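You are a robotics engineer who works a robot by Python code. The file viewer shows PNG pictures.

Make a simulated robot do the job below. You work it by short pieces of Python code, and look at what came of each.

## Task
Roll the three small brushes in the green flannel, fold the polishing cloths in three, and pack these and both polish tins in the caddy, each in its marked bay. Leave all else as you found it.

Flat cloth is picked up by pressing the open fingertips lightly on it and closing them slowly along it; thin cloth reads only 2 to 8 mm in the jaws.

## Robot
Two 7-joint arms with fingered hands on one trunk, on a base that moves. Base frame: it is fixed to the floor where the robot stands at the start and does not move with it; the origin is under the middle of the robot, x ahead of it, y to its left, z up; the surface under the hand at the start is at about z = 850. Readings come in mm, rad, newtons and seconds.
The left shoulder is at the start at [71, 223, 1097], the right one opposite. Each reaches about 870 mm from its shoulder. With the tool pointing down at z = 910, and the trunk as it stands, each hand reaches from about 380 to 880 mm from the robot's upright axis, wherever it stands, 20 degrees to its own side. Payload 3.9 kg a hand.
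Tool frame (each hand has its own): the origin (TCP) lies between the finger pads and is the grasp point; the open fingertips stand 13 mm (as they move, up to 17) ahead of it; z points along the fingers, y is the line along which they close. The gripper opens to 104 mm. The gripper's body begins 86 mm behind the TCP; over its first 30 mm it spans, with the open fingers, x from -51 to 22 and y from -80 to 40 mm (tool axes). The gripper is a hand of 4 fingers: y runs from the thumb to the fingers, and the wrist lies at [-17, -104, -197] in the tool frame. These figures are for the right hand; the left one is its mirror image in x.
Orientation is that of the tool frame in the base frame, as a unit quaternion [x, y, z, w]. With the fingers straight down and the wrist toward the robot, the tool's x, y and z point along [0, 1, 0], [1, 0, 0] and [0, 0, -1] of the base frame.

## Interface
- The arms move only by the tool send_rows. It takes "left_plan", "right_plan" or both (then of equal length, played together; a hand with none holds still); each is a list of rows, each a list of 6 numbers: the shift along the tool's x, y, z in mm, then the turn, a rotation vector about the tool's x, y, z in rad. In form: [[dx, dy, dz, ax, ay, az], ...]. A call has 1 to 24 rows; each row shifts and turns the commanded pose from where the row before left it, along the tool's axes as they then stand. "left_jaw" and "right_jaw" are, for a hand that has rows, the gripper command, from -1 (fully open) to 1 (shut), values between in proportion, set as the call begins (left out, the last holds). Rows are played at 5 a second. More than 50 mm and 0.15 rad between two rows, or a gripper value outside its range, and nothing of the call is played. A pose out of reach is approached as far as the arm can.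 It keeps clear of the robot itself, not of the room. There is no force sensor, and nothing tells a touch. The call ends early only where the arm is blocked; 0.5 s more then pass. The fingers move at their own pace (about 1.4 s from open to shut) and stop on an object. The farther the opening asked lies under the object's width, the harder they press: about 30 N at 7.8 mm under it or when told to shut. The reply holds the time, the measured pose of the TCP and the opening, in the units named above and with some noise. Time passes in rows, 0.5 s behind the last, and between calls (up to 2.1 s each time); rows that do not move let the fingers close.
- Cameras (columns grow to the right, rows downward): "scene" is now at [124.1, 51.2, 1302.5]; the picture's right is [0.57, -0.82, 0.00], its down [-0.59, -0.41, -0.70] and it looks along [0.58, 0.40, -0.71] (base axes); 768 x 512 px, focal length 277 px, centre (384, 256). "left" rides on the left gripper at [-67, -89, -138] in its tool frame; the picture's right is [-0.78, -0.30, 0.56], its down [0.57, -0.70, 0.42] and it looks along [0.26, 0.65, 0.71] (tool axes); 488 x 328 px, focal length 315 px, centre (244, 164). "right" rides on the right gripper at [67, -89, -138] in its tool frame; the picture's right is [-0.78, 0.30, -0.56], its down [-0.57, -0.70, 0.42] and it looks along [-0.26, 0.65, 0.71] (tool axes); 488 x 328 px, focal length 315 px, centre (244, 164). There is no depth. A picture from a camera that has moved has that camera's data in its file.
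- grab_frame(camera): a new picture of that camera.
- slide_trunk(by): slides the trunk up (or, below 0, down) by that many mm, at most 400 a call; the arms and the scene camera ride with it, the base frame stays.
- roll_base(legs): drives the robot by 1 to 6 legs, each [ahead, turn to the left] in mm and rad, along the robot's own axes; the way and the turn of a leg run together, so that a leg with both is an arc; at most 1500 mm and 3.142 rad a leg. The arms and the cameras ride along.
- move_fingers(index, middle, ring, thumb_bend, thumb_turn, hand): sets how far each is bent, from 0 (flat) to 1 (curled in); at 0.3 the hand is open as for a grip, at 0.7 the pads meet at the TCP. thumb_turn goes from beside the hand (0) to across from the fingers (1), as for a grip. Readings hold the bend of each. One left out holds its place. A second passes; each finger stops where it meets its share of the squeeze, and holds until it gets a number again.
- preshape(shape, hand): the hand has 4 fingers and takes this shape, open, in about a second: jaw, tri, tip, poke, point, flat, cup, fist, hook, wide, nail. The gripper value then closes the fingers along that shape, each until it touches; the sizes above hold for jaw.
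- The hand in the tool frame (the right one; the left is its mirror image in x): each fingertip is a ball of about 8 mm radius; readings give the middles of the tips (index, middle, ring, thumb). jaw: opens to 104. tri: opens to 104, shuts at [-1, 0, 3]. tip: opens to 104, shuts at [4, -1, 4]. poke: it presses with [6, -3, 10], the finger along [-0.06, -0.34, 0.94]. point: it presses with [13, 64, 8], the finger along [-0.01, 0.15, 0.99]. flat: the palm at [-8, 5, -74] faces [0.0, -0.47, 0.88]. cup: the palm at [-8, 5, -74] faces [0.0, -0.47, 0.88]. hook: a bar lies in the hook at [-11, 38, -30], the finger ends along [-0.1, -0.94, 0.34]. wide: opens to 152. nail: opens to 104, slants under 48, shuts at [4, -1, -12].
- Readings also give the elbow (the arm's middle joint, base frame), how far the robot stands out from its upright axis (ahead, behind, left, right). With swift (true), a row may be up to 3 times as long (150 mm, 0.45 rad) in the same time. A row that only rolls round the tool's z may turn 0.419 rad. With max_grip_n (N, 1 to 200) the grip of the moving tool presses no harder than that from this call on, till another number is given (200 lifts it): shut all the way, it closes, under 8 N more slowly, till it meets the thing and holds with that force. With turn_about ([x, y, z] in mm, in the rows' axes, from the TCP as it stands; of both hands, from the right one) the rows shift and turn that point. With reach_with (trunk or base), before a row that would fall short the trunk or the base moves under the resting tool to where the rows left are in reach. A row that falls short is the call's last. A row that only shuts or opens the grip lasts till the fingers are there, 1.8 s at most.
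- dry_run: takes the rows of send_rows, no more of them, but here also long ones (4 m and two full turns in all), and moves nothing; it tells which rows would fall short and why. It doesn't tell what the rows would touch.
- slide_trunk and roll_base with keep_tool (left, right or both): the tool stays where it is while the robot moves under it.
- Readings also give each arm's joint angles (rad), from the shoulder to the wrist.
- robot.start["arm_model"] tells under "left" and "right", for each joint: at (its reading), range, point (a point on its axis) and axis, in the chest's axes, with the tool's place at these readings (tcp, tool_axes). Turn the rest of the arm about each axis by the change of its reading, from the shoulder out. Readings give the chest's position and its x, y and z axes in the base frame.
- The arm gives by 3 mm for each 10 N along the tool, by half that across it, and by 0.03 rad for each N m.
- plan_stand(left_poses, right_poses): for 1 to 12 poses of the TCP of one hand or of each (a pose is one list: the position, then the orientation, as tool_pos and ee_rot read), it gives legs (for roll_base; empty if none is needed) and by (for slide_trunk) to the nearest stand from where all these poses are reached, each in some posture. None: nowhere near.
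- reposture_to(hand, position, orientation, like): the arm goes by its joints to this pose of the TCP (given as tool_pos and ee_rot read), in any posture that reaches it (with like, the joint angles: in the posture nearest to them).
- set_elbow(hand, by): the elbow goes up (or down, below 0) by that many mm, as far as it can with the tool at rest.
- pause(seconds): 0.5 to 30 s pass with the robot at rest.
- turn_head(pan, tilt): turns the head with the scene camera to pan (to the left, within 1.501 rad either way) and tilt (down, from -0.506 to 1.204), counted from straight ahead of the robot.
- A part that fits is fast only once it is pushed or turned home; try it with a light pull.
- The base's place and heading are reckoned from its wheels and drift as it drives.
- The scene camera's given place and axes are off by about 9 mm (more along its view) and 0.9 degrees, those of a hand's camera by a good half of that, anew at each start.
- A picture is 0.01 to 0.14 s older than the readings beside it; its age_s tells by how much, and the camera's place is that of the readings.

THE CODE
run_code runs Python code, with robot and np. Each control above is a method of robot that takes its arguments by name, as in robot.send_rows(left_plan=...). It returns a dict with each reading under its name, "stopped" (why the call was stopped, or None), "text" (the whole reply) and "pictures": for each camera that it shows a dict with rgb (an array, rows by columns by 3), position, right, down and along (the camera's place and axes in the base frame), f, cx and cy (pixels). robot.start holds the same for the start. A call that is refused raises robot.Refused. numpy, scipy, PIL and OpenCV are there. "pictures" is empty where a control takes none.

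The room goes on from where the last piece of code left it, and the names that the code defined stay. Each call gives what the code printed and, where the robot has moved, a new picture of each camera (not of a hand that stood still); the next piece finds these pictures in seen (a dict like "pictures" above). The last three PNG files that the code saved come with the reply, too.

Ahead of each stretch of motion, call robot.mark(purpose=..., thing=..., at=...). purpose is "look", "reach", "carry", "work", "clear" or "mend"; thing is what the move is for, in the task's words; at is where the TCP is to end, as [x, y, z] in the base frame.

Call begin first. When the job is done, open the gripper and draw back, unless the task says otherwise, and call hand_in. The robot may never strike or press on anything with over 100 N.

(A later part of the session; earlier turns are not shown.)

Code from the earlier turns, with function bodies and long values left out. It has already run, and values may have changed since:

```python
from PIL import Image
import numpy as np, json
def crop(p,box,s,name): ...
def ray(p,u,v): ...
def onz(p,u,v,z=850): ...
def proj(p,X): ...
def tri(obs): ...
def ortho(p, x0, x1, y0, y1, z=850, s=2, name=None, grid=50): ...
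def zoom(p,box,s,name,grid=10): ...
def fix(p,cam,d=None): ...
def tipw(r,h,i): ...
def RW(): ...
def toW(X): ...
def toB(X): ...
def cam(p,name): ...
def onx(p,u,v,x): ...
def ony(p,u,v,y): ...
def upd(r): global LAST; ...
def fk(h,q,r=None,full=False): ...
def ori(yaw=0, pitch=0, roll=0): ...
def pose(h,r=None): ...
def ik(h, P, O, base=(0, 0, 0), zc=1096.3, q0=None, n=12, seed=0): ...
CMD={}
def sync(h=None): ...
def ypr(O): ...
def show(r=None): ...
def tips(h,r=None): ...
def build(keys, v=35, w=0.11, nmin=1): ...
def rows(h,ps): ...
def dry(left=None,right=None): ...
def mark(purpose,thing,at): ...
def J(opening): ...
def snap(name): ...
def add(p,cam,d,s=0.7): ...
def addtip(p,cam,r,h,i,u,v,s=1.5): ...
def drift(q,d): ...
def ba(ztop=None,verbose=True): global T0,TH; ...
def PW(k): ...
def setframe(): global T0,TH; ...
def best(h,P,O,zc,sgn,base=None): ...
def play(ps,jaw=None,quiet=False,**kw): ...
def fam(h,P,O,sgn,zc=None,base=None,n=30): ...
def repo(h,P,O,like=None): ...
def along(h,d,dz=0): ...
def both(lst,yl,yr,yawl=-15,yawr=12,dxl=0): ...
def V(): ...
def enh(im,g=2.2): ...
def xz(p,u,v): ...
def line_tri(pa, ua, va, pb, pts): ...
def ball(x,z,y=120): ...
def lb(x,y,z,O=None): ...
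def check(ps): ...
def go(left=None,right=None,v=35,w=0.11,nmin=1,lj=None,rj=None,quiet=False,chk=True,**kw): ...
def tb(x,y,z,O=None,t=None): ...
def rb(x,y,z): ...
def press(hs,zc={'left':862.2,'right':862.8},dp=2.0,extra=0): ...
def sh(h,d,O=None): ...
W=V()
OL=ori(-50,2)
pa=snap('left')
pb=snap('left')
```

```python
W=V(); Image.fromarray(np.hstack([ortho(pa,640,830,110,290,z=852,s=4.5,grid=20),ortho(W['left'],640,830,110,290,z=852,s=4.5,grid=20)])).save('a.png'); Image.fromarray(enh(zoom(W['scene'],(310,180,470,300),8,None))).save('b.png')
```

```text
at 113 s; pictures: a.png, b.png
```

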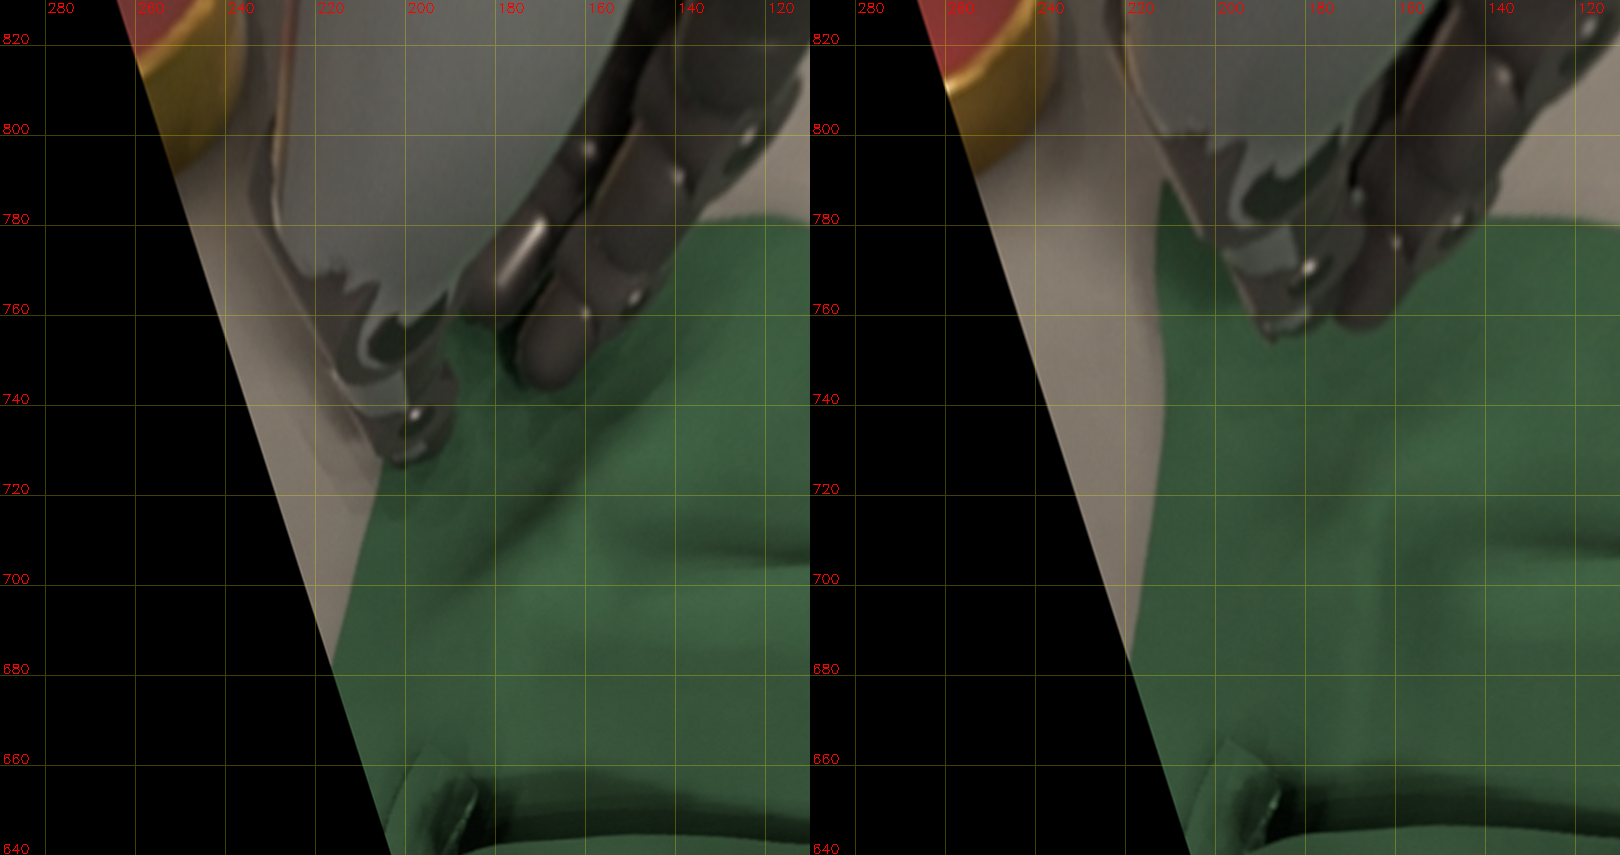

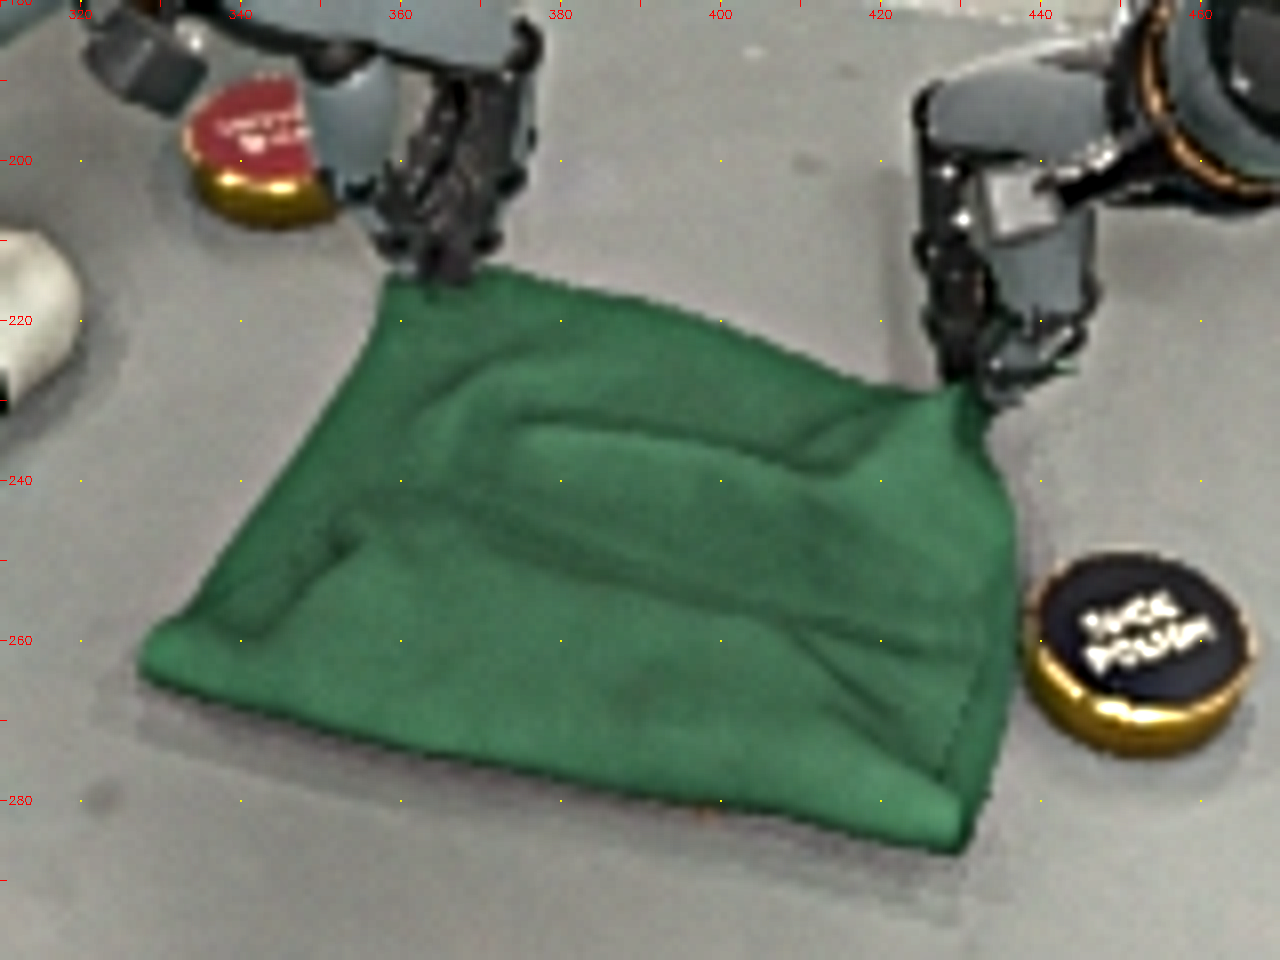

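```python
OL=ori(-58,1.5)
go([((752,177,880),OL),((754,176,868),OL)],v=[12,8],lj=J(45),quiet=True)
press(['left'],extra=0.6,dp=1.0); print(tips('left').round(1))
go([sh('left',(-2,-8,0))],v=2.5,lj=1,max_grip_n=7.5,quiet=True)
go([CMD['left']],lj=1,max_grip_n=12); print(tips('left').round(1))
pa=snap('left'); Image.fromarray(enh(zoom(pa,(180,120,380,328),5,None))).save('a.png')
```

```text
left [755.8 177.9 863.6] ypr [-57.9   1.6   0.1] err [1.8 1.9 2.4] open 43.4 jaw bend [0.52, 0.53, 0.53, 0.54, 1.0] 
    q [ 1.08  0.48 -0.76  0.92  1.46 -1.1  -0.76] elb [ 362.  323. 1084.]
right [ 7.270e+02 -6.000e-01  8.967e+02] ypr [32.9 -0.2 -0.2] err [-1.  -0.6  0.3] open 0.1 jaw bend [0.7, 0.71, 0.72, 0.7, 1.0] 
    q [ 1.24  0.86 -1.26  1.27 -1.81  0.8  -2.87] elb [ 433. -326. 1155.]
t 117.5 base [49. -9.] 0.127 chest z 1177.1
[[763.8 147.1 860.3]
 [780.7 158.3 860.5]
 [799.5 169.6 864.4]
 [740.7 204.3 859.8]]
left [754.6 169.9 864.2] ypr [-57.9   1.5   0. ] err [2.6 1.9 3. ] open 0.0 jaw bend [0.68, 0.71, 0.72, 0.7, 1.0] 
    q [ 1.07  0.48 -0.76  0.94  1.45 -1.09 -0.74] elb [ 358.  324. 1084.]
right [ 7.269e+02 -6.000e-01  8.968e+02] ypr [32.9 -0.2 -0.2] err [-1.1 -0.6  0.4] open 0.1 jaw bend [0.7, 0.71, 0.72, 0.7, 1.0] 
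    q [ 1.24  0.86 -1.26  1.27 -1.81  0.8  -2.87] elb [ 433. -326. 1155.]
t 119.7 base [49. -9.] 0.127 chest z 1176.3
[[751.6 161.6 859. ]
 [766.4 171.5 860.5]
 [780.4 184.5 863.7]
 [751.  177.9 860. ]]
at 120 s; pictures: scene, left, a.png
```

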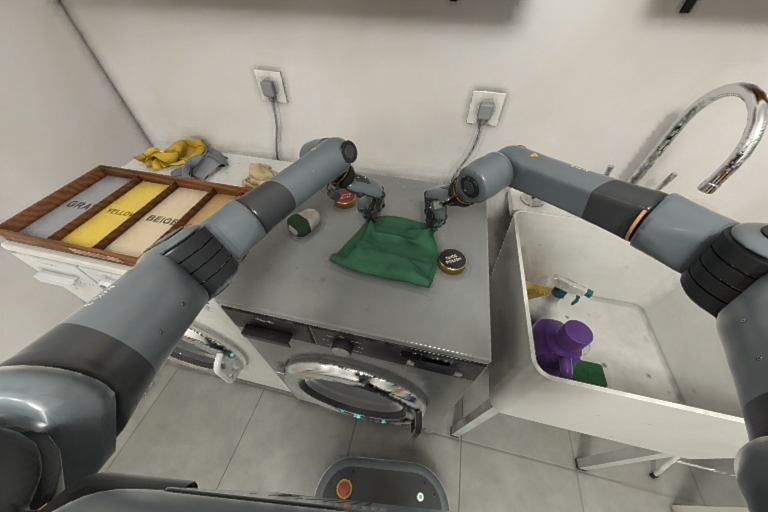

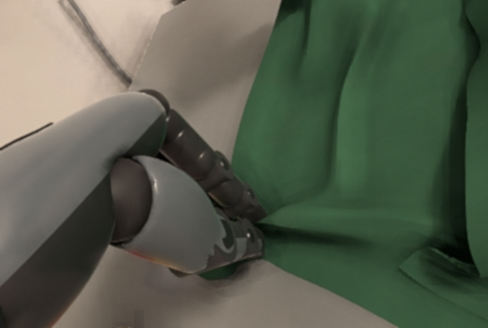

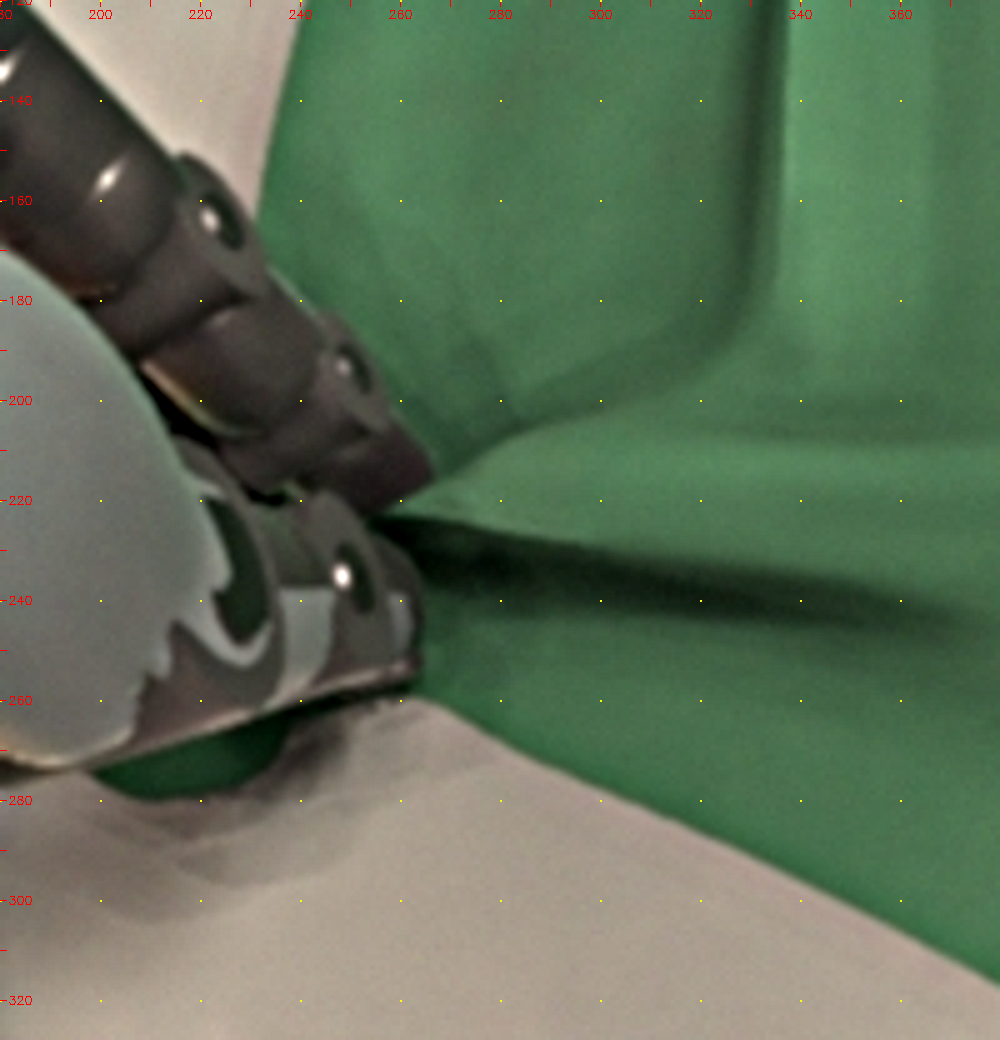

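```python
mark('work','green flannel',(545,2,900))
go([((733,190,897),OL)],v=10,quiet=True)
Lk=[((705,197,932),ori(-58)),((655,200,955),ori(-60)),((600,202,950),ori(-64)),((562,203,922),ori(-68)),((548,203,900),ori(-70))]
Rk=[((700,0,932),ori(35)),((652,1,955),ori(40)),((598,2,950),ori(46)),((560,3,922),ori(50)),((546,3,900),ori(52))]
go(Lk,Rk,v=16)
W={k:snap(k) for k in ('left','right','scene')}
Image.fromarray(enh(zoom(W['scene'],(310,200,470,320),8,None))).save('b.png')
```

```text
left [549.1 202.2 900.6] ypr [-69.6   0.3  -0.2] err [ 1.1 -0.8  0.6] open 0.0 jaw bend [0.62, 0.72, 0.72, 0.7, 1.0] 
    q [ 0.59  1.05 -0.61  2.    1.54 -1.16 -0.53] elb [ 214.  468. 1072.]
right [545.3   4.2 901.2] ypr [51.8  0.1  0.1] err [-0.7  1.2  1.2] open 0.1 jaw bend [0.7, 0.71, 0.72, 0.7, 1.0] 
    q [ 1.14  1.17 -1.26  1.95 -1.88  0.77 -2.8 ] elb [ 384. -402. 1174.]
t 125.2 base [49. -9.] 0.127 chest z 1176.9
at 125 s; pictures: scene, right, left, b.png
```

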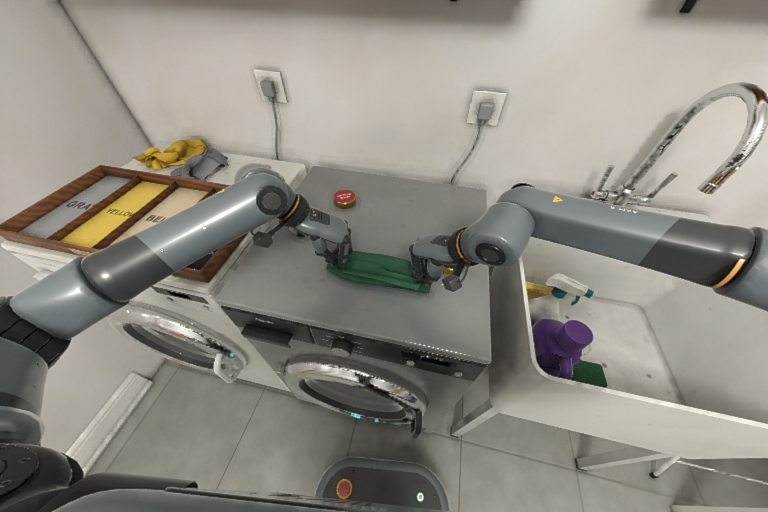

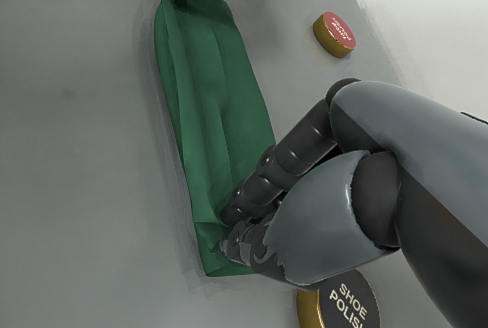

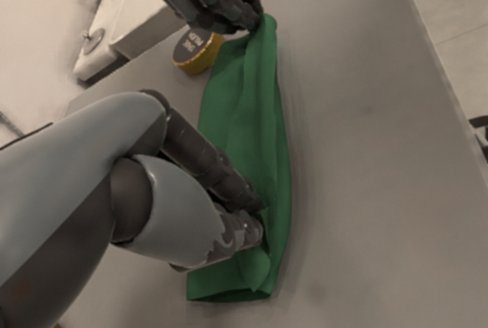

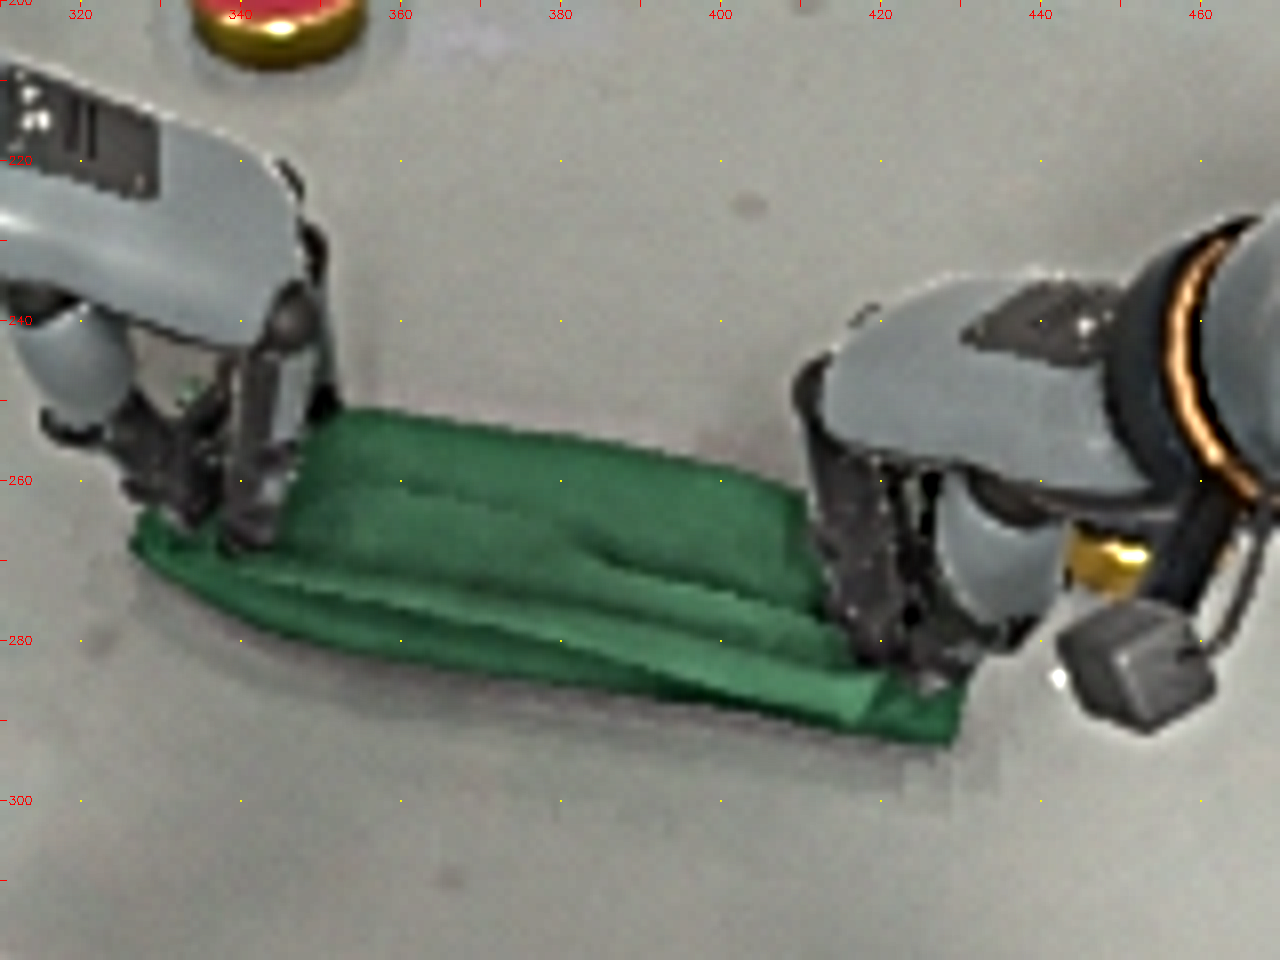

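```python
W=V()
Image.fromarray(np.vstack([enh(ortho(W[k],500,680,-60,270,z=865,s=3,grid=20),1.6) for k in ('left','right','scene')])).save('a.png')
print(W['left']['position'],W['right']['position'])
```

```text
[ 452.96067131  264.34946888 1045.52088863] [ 441.54389455  -21.16338578 1037.92191692]
at 125 s; pictures: a.png
```

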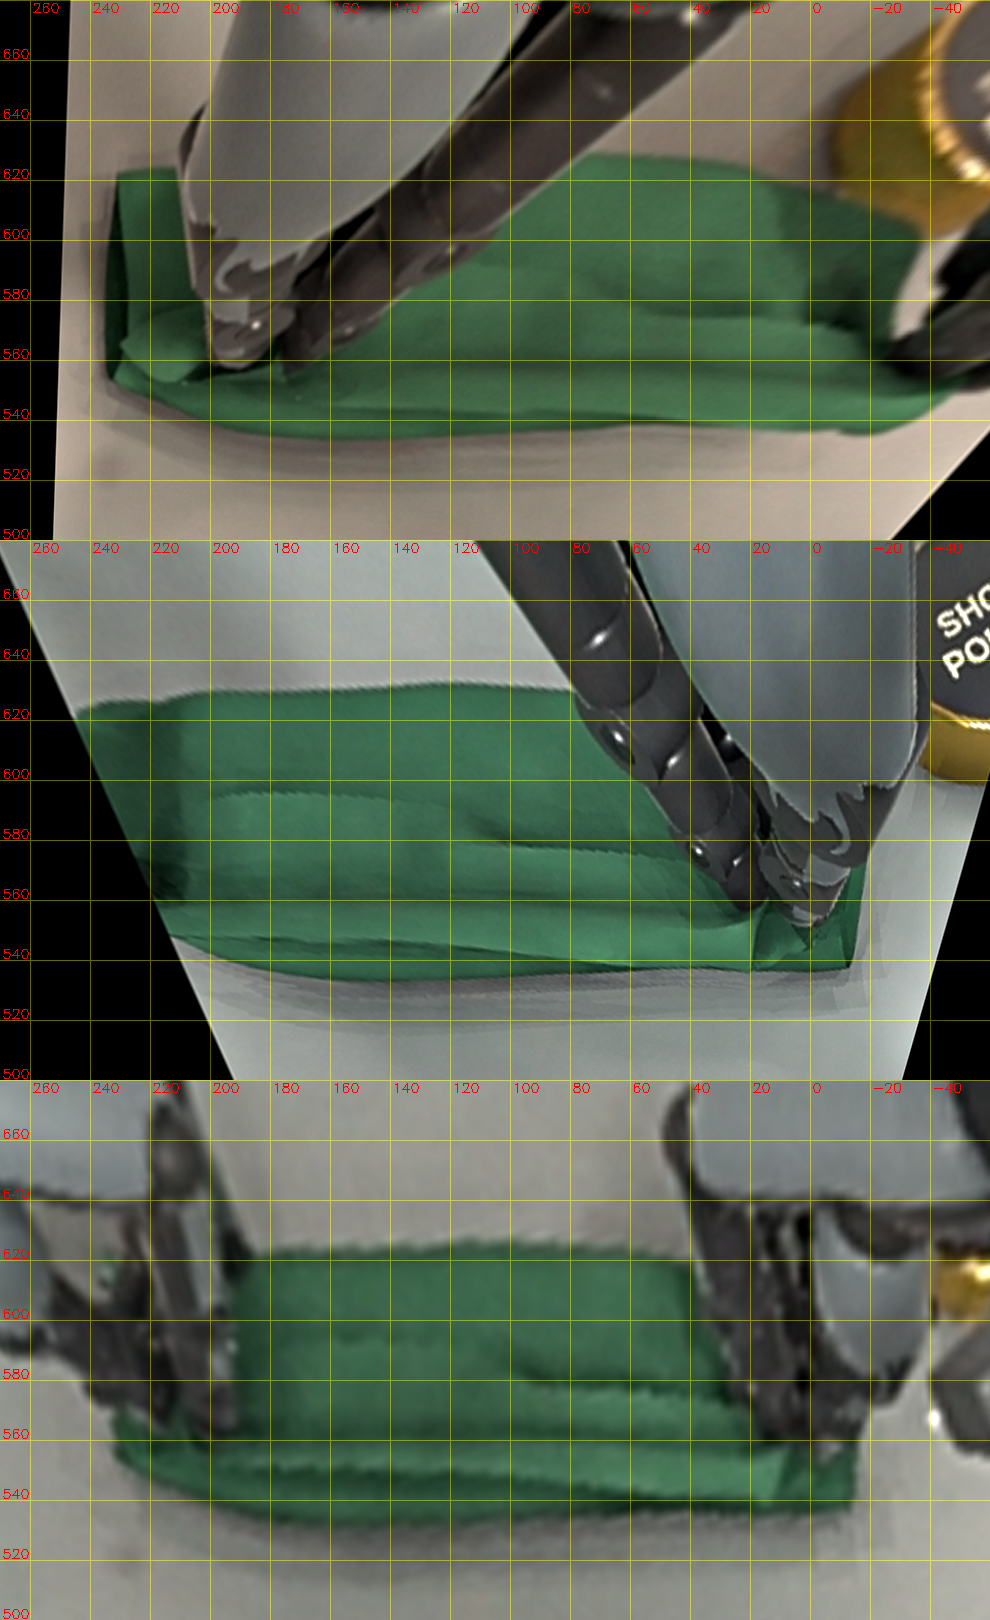

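```python
go([((528,200,886),ori(-70)),((519,199,869),ori(-70))],[((526,4,886),ori(52)),((518,5,869),ori(52))],v=8,quiet=True)
mark('clear','green flannel',(510,0,930))
go([CMD['left']],[CMD['right']],lj=J(24),rj=J(24),quiet=True)
go([((514,203,895),ori(-70)),((540,290,960),ori(-50))],[((513,2,895),ori(52)),((560,40,955),ori(20))],v=[12,30])
W={k:snap(k) for k in ('left','right','scene')}
Image.fromarray(np.vstack([enh(ortho(W[k],470,650,-60,270,z=865,s=3,grid=20),1.6) for k in ('left','right','scene')])).save('a.png')
```

```text
left [539.7 289.6 960.2] ypr [-49.9   0.1  -0.1] err [-0.3 -0.4  0.2] open 25.3 jaw bend [0.61, 0.61, 0.6, 0.6, 1.0] 
    q [ 0.43  1.31 -0.36  2.1   1.59 -1.1  -0.29] elb [ 156.  502. 1120.]
right [559.3  40.2 954.5] ypr [20.  -0.3  0.1] err [-0.7  0.2 -0.5] open 24.8 jaw bend [0.61, 0.61, 0.61, 0.6, 1.0] 
    q [ 1.28  0.98 -1.16  1.97 -2.16  1.26 -2.03] elb [ 419. -350. 1185.]
t 130.6 base [49. -9.] 0.127 chest z 1176.6
at 131 s; pictures: scene, right, left, a.png
```

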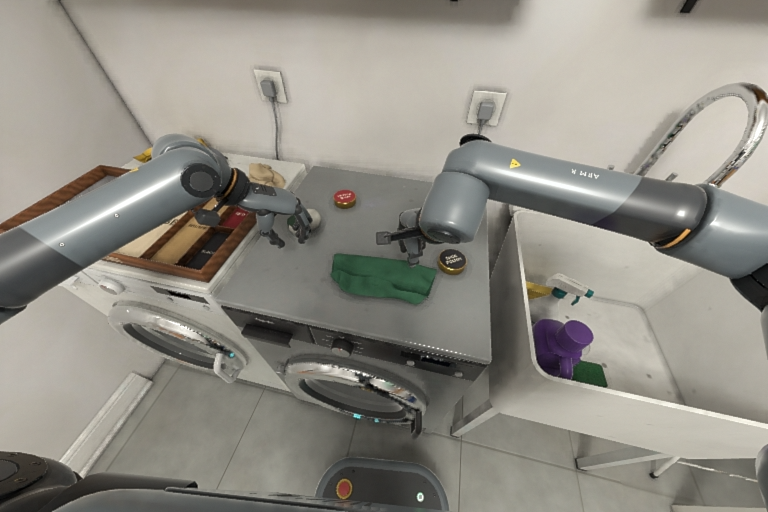

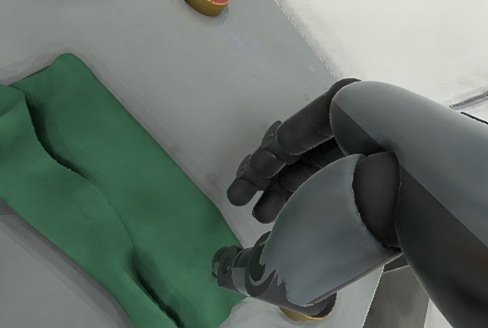

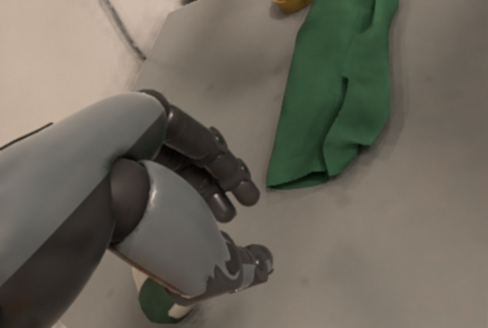

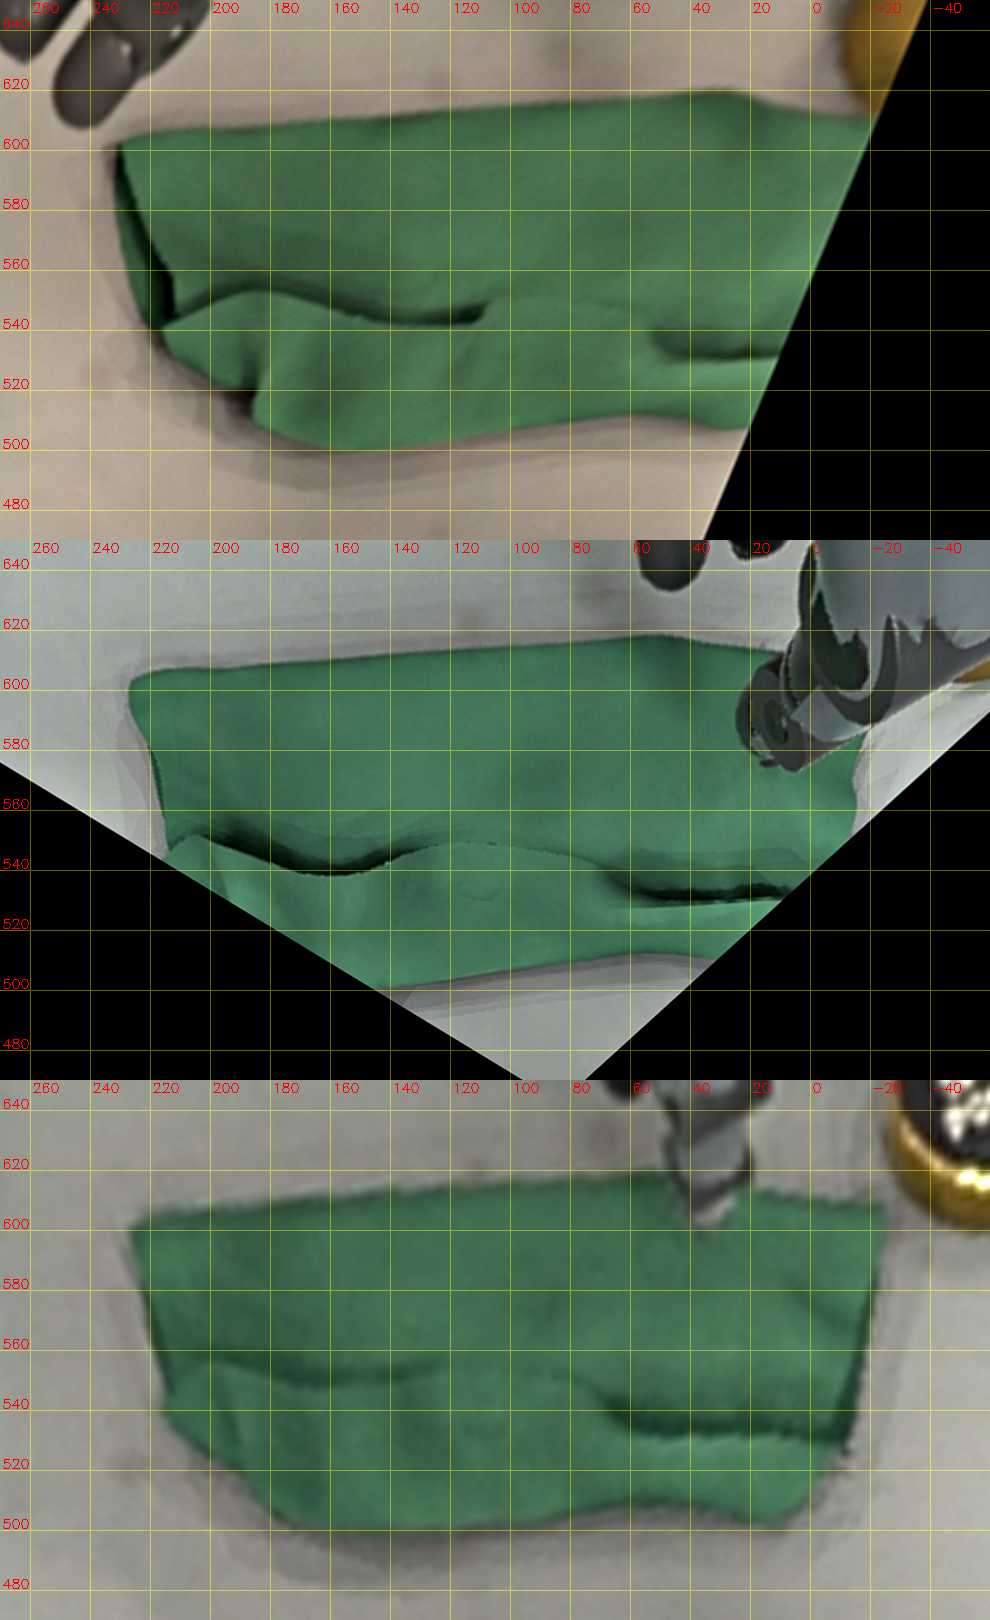

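```python
W=V()
Image.fromarray(enh(zoom(W['left'],(250,0,420,210),6.5,None),2.5)).save('a.png')
Image.fromarray(enh(zoom(W['right'],(0,40,260,328),4.8,None),2.5)).save('b.png')
Image.fromarray(enh(zoom(W['scene'],(320,235,450,315),11,None),2.5)).save('c.png')
```

```text
at 131 s; pictures: a.png, b.png, c.png
```

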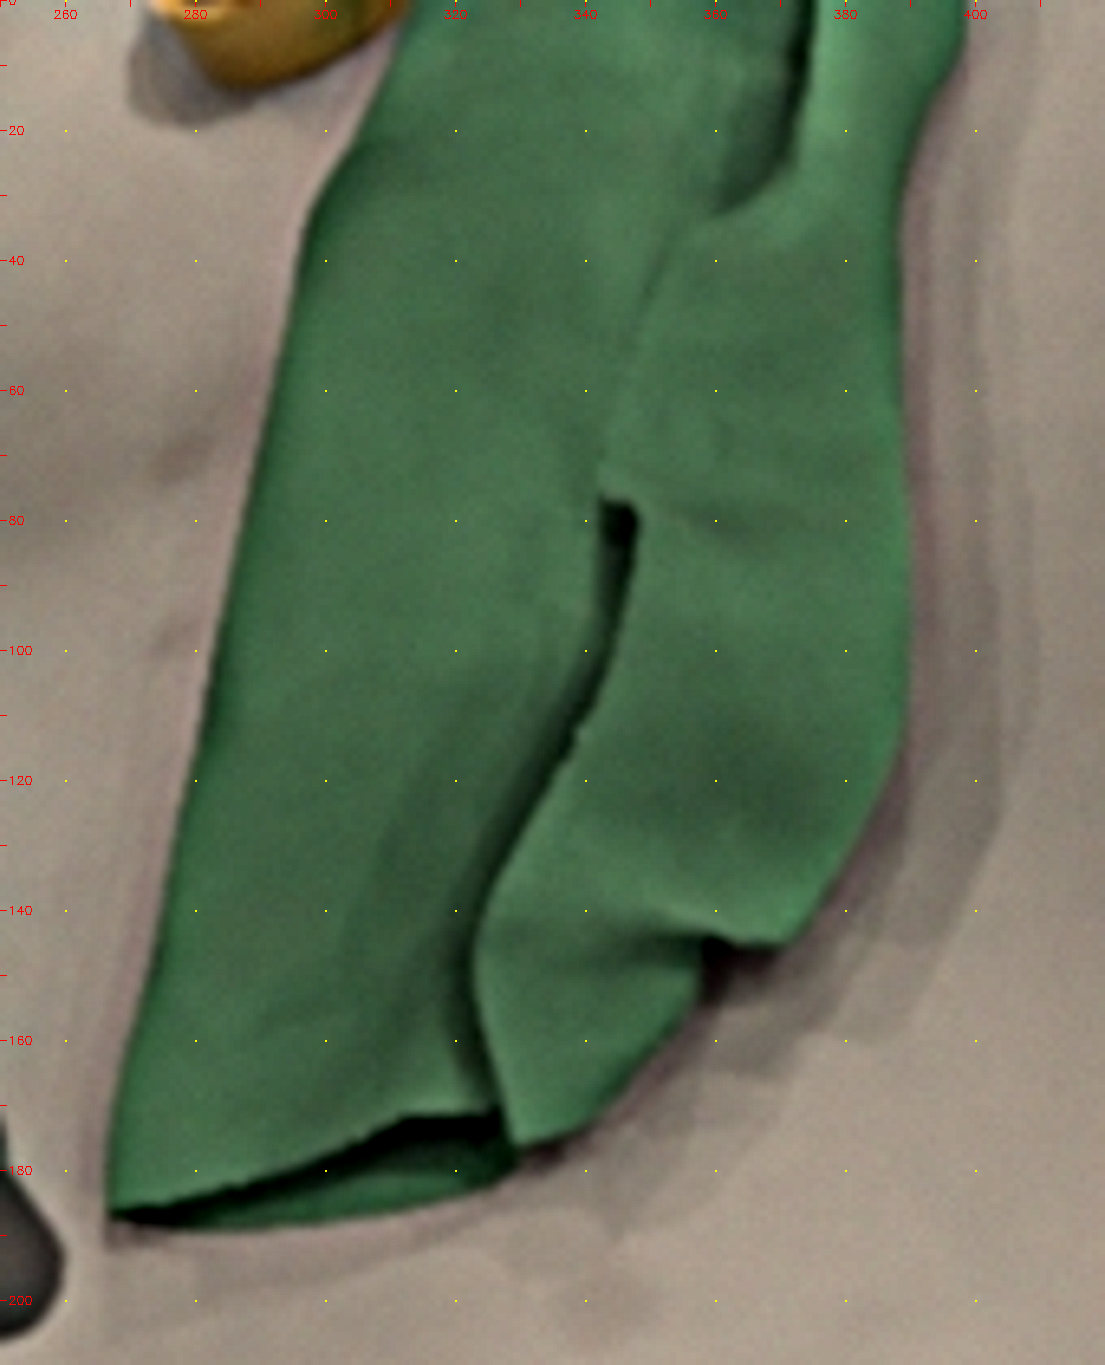

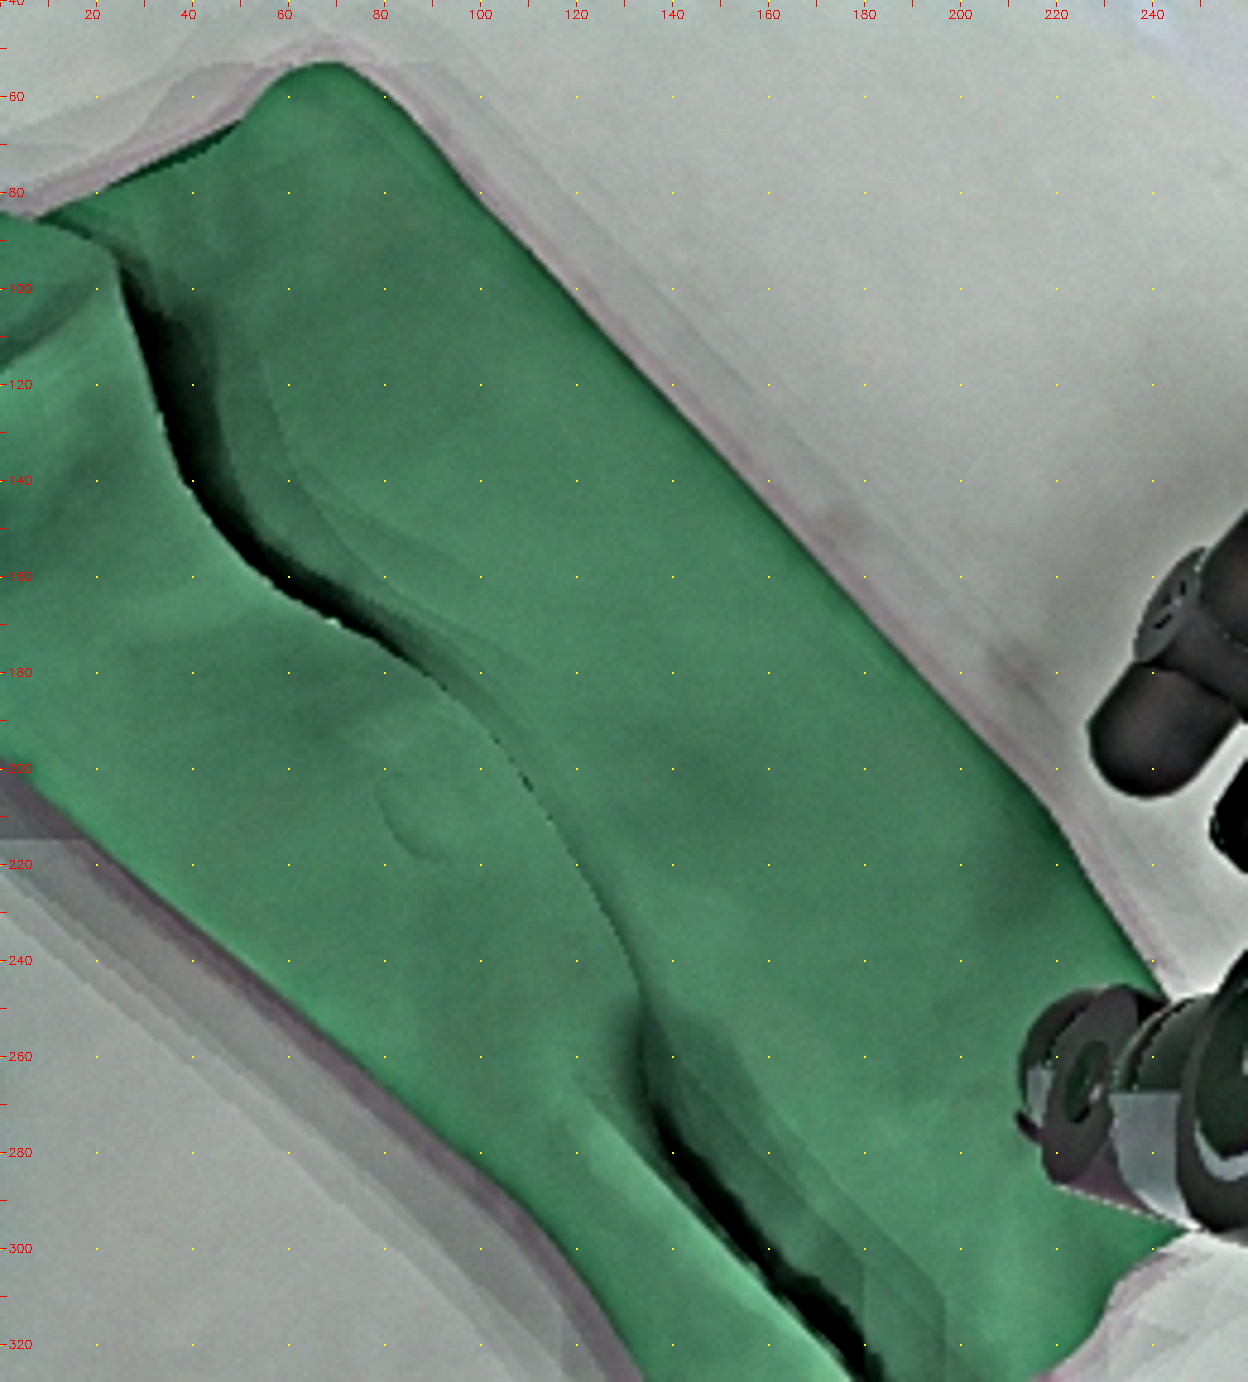

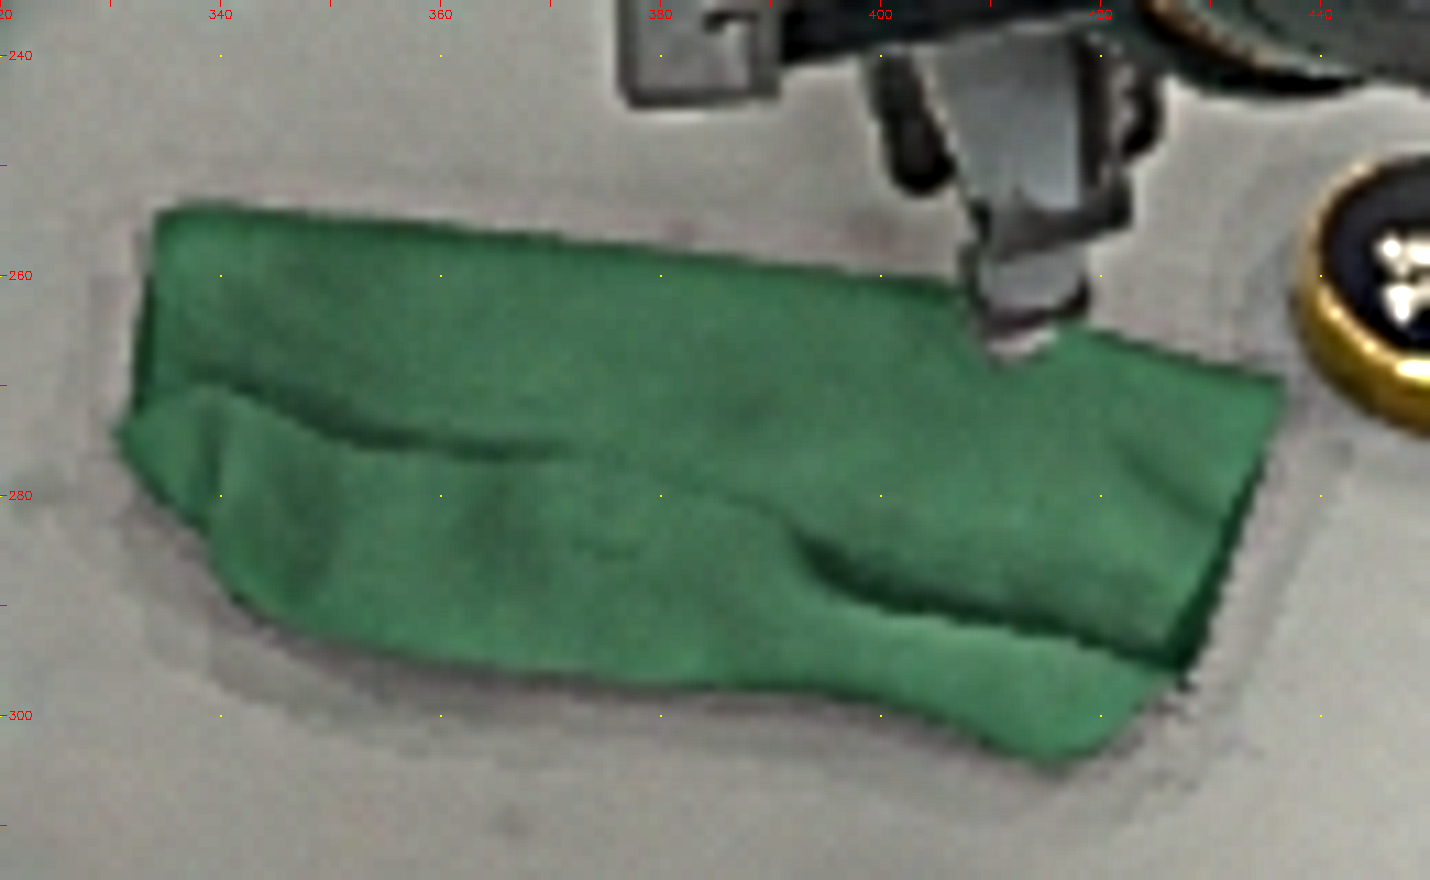

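```python
eL=[(329,176),(324,160),(322.5,148),(325,137),(332,123),(339,111),(345,97),(348,82),(346,77),(342,74),(346,55),(353,37),(362,32),(371,26),(375,0)]
eS=[(331,274),(335,271.5),(340,270.7),(346,273),(352,276),(360,276.8),(370,276.7),(380,278.5),(391,282),(394,288),(400,290.5),(412,292),(420,294.3),(426,296)]
eR=[(10,86),(24,93),(30,115),(37,138),(50,156),(69,169),(88,180),(109,202),(125,230),(134,250),(135,270),(150,292),(177,326)]
for u,v in eR: print((u,v),line_tri(W['right'],u,v,W['left'],eL),line_tri(W['right'],u,v,W['scene'],eS))
print(tri([(W['left'],266.5,187),(W['right'],68,53),(W['scene'],335,254)]))
print([W[k]['position'].round() for k in W])
```

```text
(10, 86) (array([534.1, 192.3, 899.4]), np.float64(0.01)) (array([542.9, 205.6, 877.4]), np.float64(0.84))
(24, 93) (array([545.8, 196.3, 880.4]), np.float64(0.73)) (array([553.7, 207.1, 861.4]), np.float64(0.0))
(30, 115) (array([555.3, 200.7, 839.8]), np.float64(0.02)) (array([538.1, 178.6, 884.4]), np.float64(0.0))
(37, 138) (array([528.7, 158.7, 894.4]), np.float64(0.0)) (array([531.5, 162. , 886.6]), np.float64(0.02))
(50, 156) (array([526.3, 143.9, 898.6]), np.float64(0.0)) (array([529. , 146.7, 890.8]), np.float64(0.01))
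(69, 169) (array([540.8, 140.5, 869.2]), np.float64(0.01)) (array([534.6, 135.6, 885.9]), np.float64(0.0))
(88, 180) (array([537.7, 122.6, 890. ]), np.float64(0.0)) (array([541.6, 124.9, 880. ]), np.float64(0.0))
(109, 202) (array([543.5, 105.3, 878.8]), np.float64(0.01)) (array([543.7, 105.4, 878.1]), np.float64(0.01))
(125, 230) (array([536.1,  83.5, 888.2]), np.float64(0.0)) (array([538.2,  83.7, 882.6]), np.float64(0.0))
(134, 250) (array([535.7,  69.8, 879.2]), np.float64(0.02)) (array([539.5,  69.6, 868.9]), np.float64(0.0))
(135, 270) (array([530. ,  59.2, 873.8]), np.float64(0.06)) (array([533.1,  58.5, 864.4]), np.float64(0.01))
(150, 292) (array([533.4,  39.4, 858.2]), np.float64(0.03)) (array([531. ,  40.5, 865.5]), np.float64(0.01))
(177, 326) (array([530.4,  10.6, 865. ]), np.float64(1.23)) (array([529.9,  11.1, 866.6]), np.float64(0.01))
(array([604.73431906, 228.89754647, 861.07732959]), [array([ 0.6, -0.4]), array([1.9, 0.4]), array([-0.6,  0.1])])
[array([ 183.,   21., 1380.]), array([ 458.,   76., 1092.]), array([ 428.,  317., 1106.])]
at 131 s; pictures: none, as the robot has not moved
```

```python
Ol=ori(-15,15); tc=np.array([0,0,3.5])
mark('mend','green flannel',tb(524,155,882,Ol,tc)[0])
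Lk=[((535,230,945),ori(-32,6)),tb(526,160,912,Ol,tc),tb(524,155,882,Ol,tc)]
Rk=[((545,-30,950),ori(35)),((535,-75,945),ori(45)),((535,-80,945),ori(46))]
go(Lk,Rk,v=[32,26,10],lj=J(40))
print(tips('left').round(1))
W={k:snap(k) for k in ('left','right')}
Image.fromarray(np.hstack([enh(zoom(W['left'],(190,120,420,328),4,None)),enh(zoom(W['right'],(100,0,330,208),4,None))])).save('a.png')
```

```text
left [524.  154.  887.1] ypr [-14.8  15.2   0.1] err [ 0.9 -1.3  1.7] open 39.4 jaw bend [0.55, 0.54, 0.54, 0.56, 1.0] 
    q [ 0.17  0.9  -0.74  2.35  0.13 -1.02  0.83] elb [129. 441. 987.]
right [534.6 -80.2 945.5] ypr [46.  -0.2 -0.2] err [-0.4 -0.2  0.5] open 24.8 jaw bend [0.61, 0.61, 0.61, 0.6, 1.0] 
    q [ 1.05  1.51 -1.14  2.12 -1.72  0.76 -2.88] elb [ 314. -461. 1213.]
t 133.1 base [49. -9.] 0.127 chest z 1176.6
[[548.9 138.8 890.5]
 [553.5 157.2 890.5]
 [558.8 177.8 892.8]
 [498.1 160.9 876.3]]
at 133 s; pictures: scene, right, left, a.png
```

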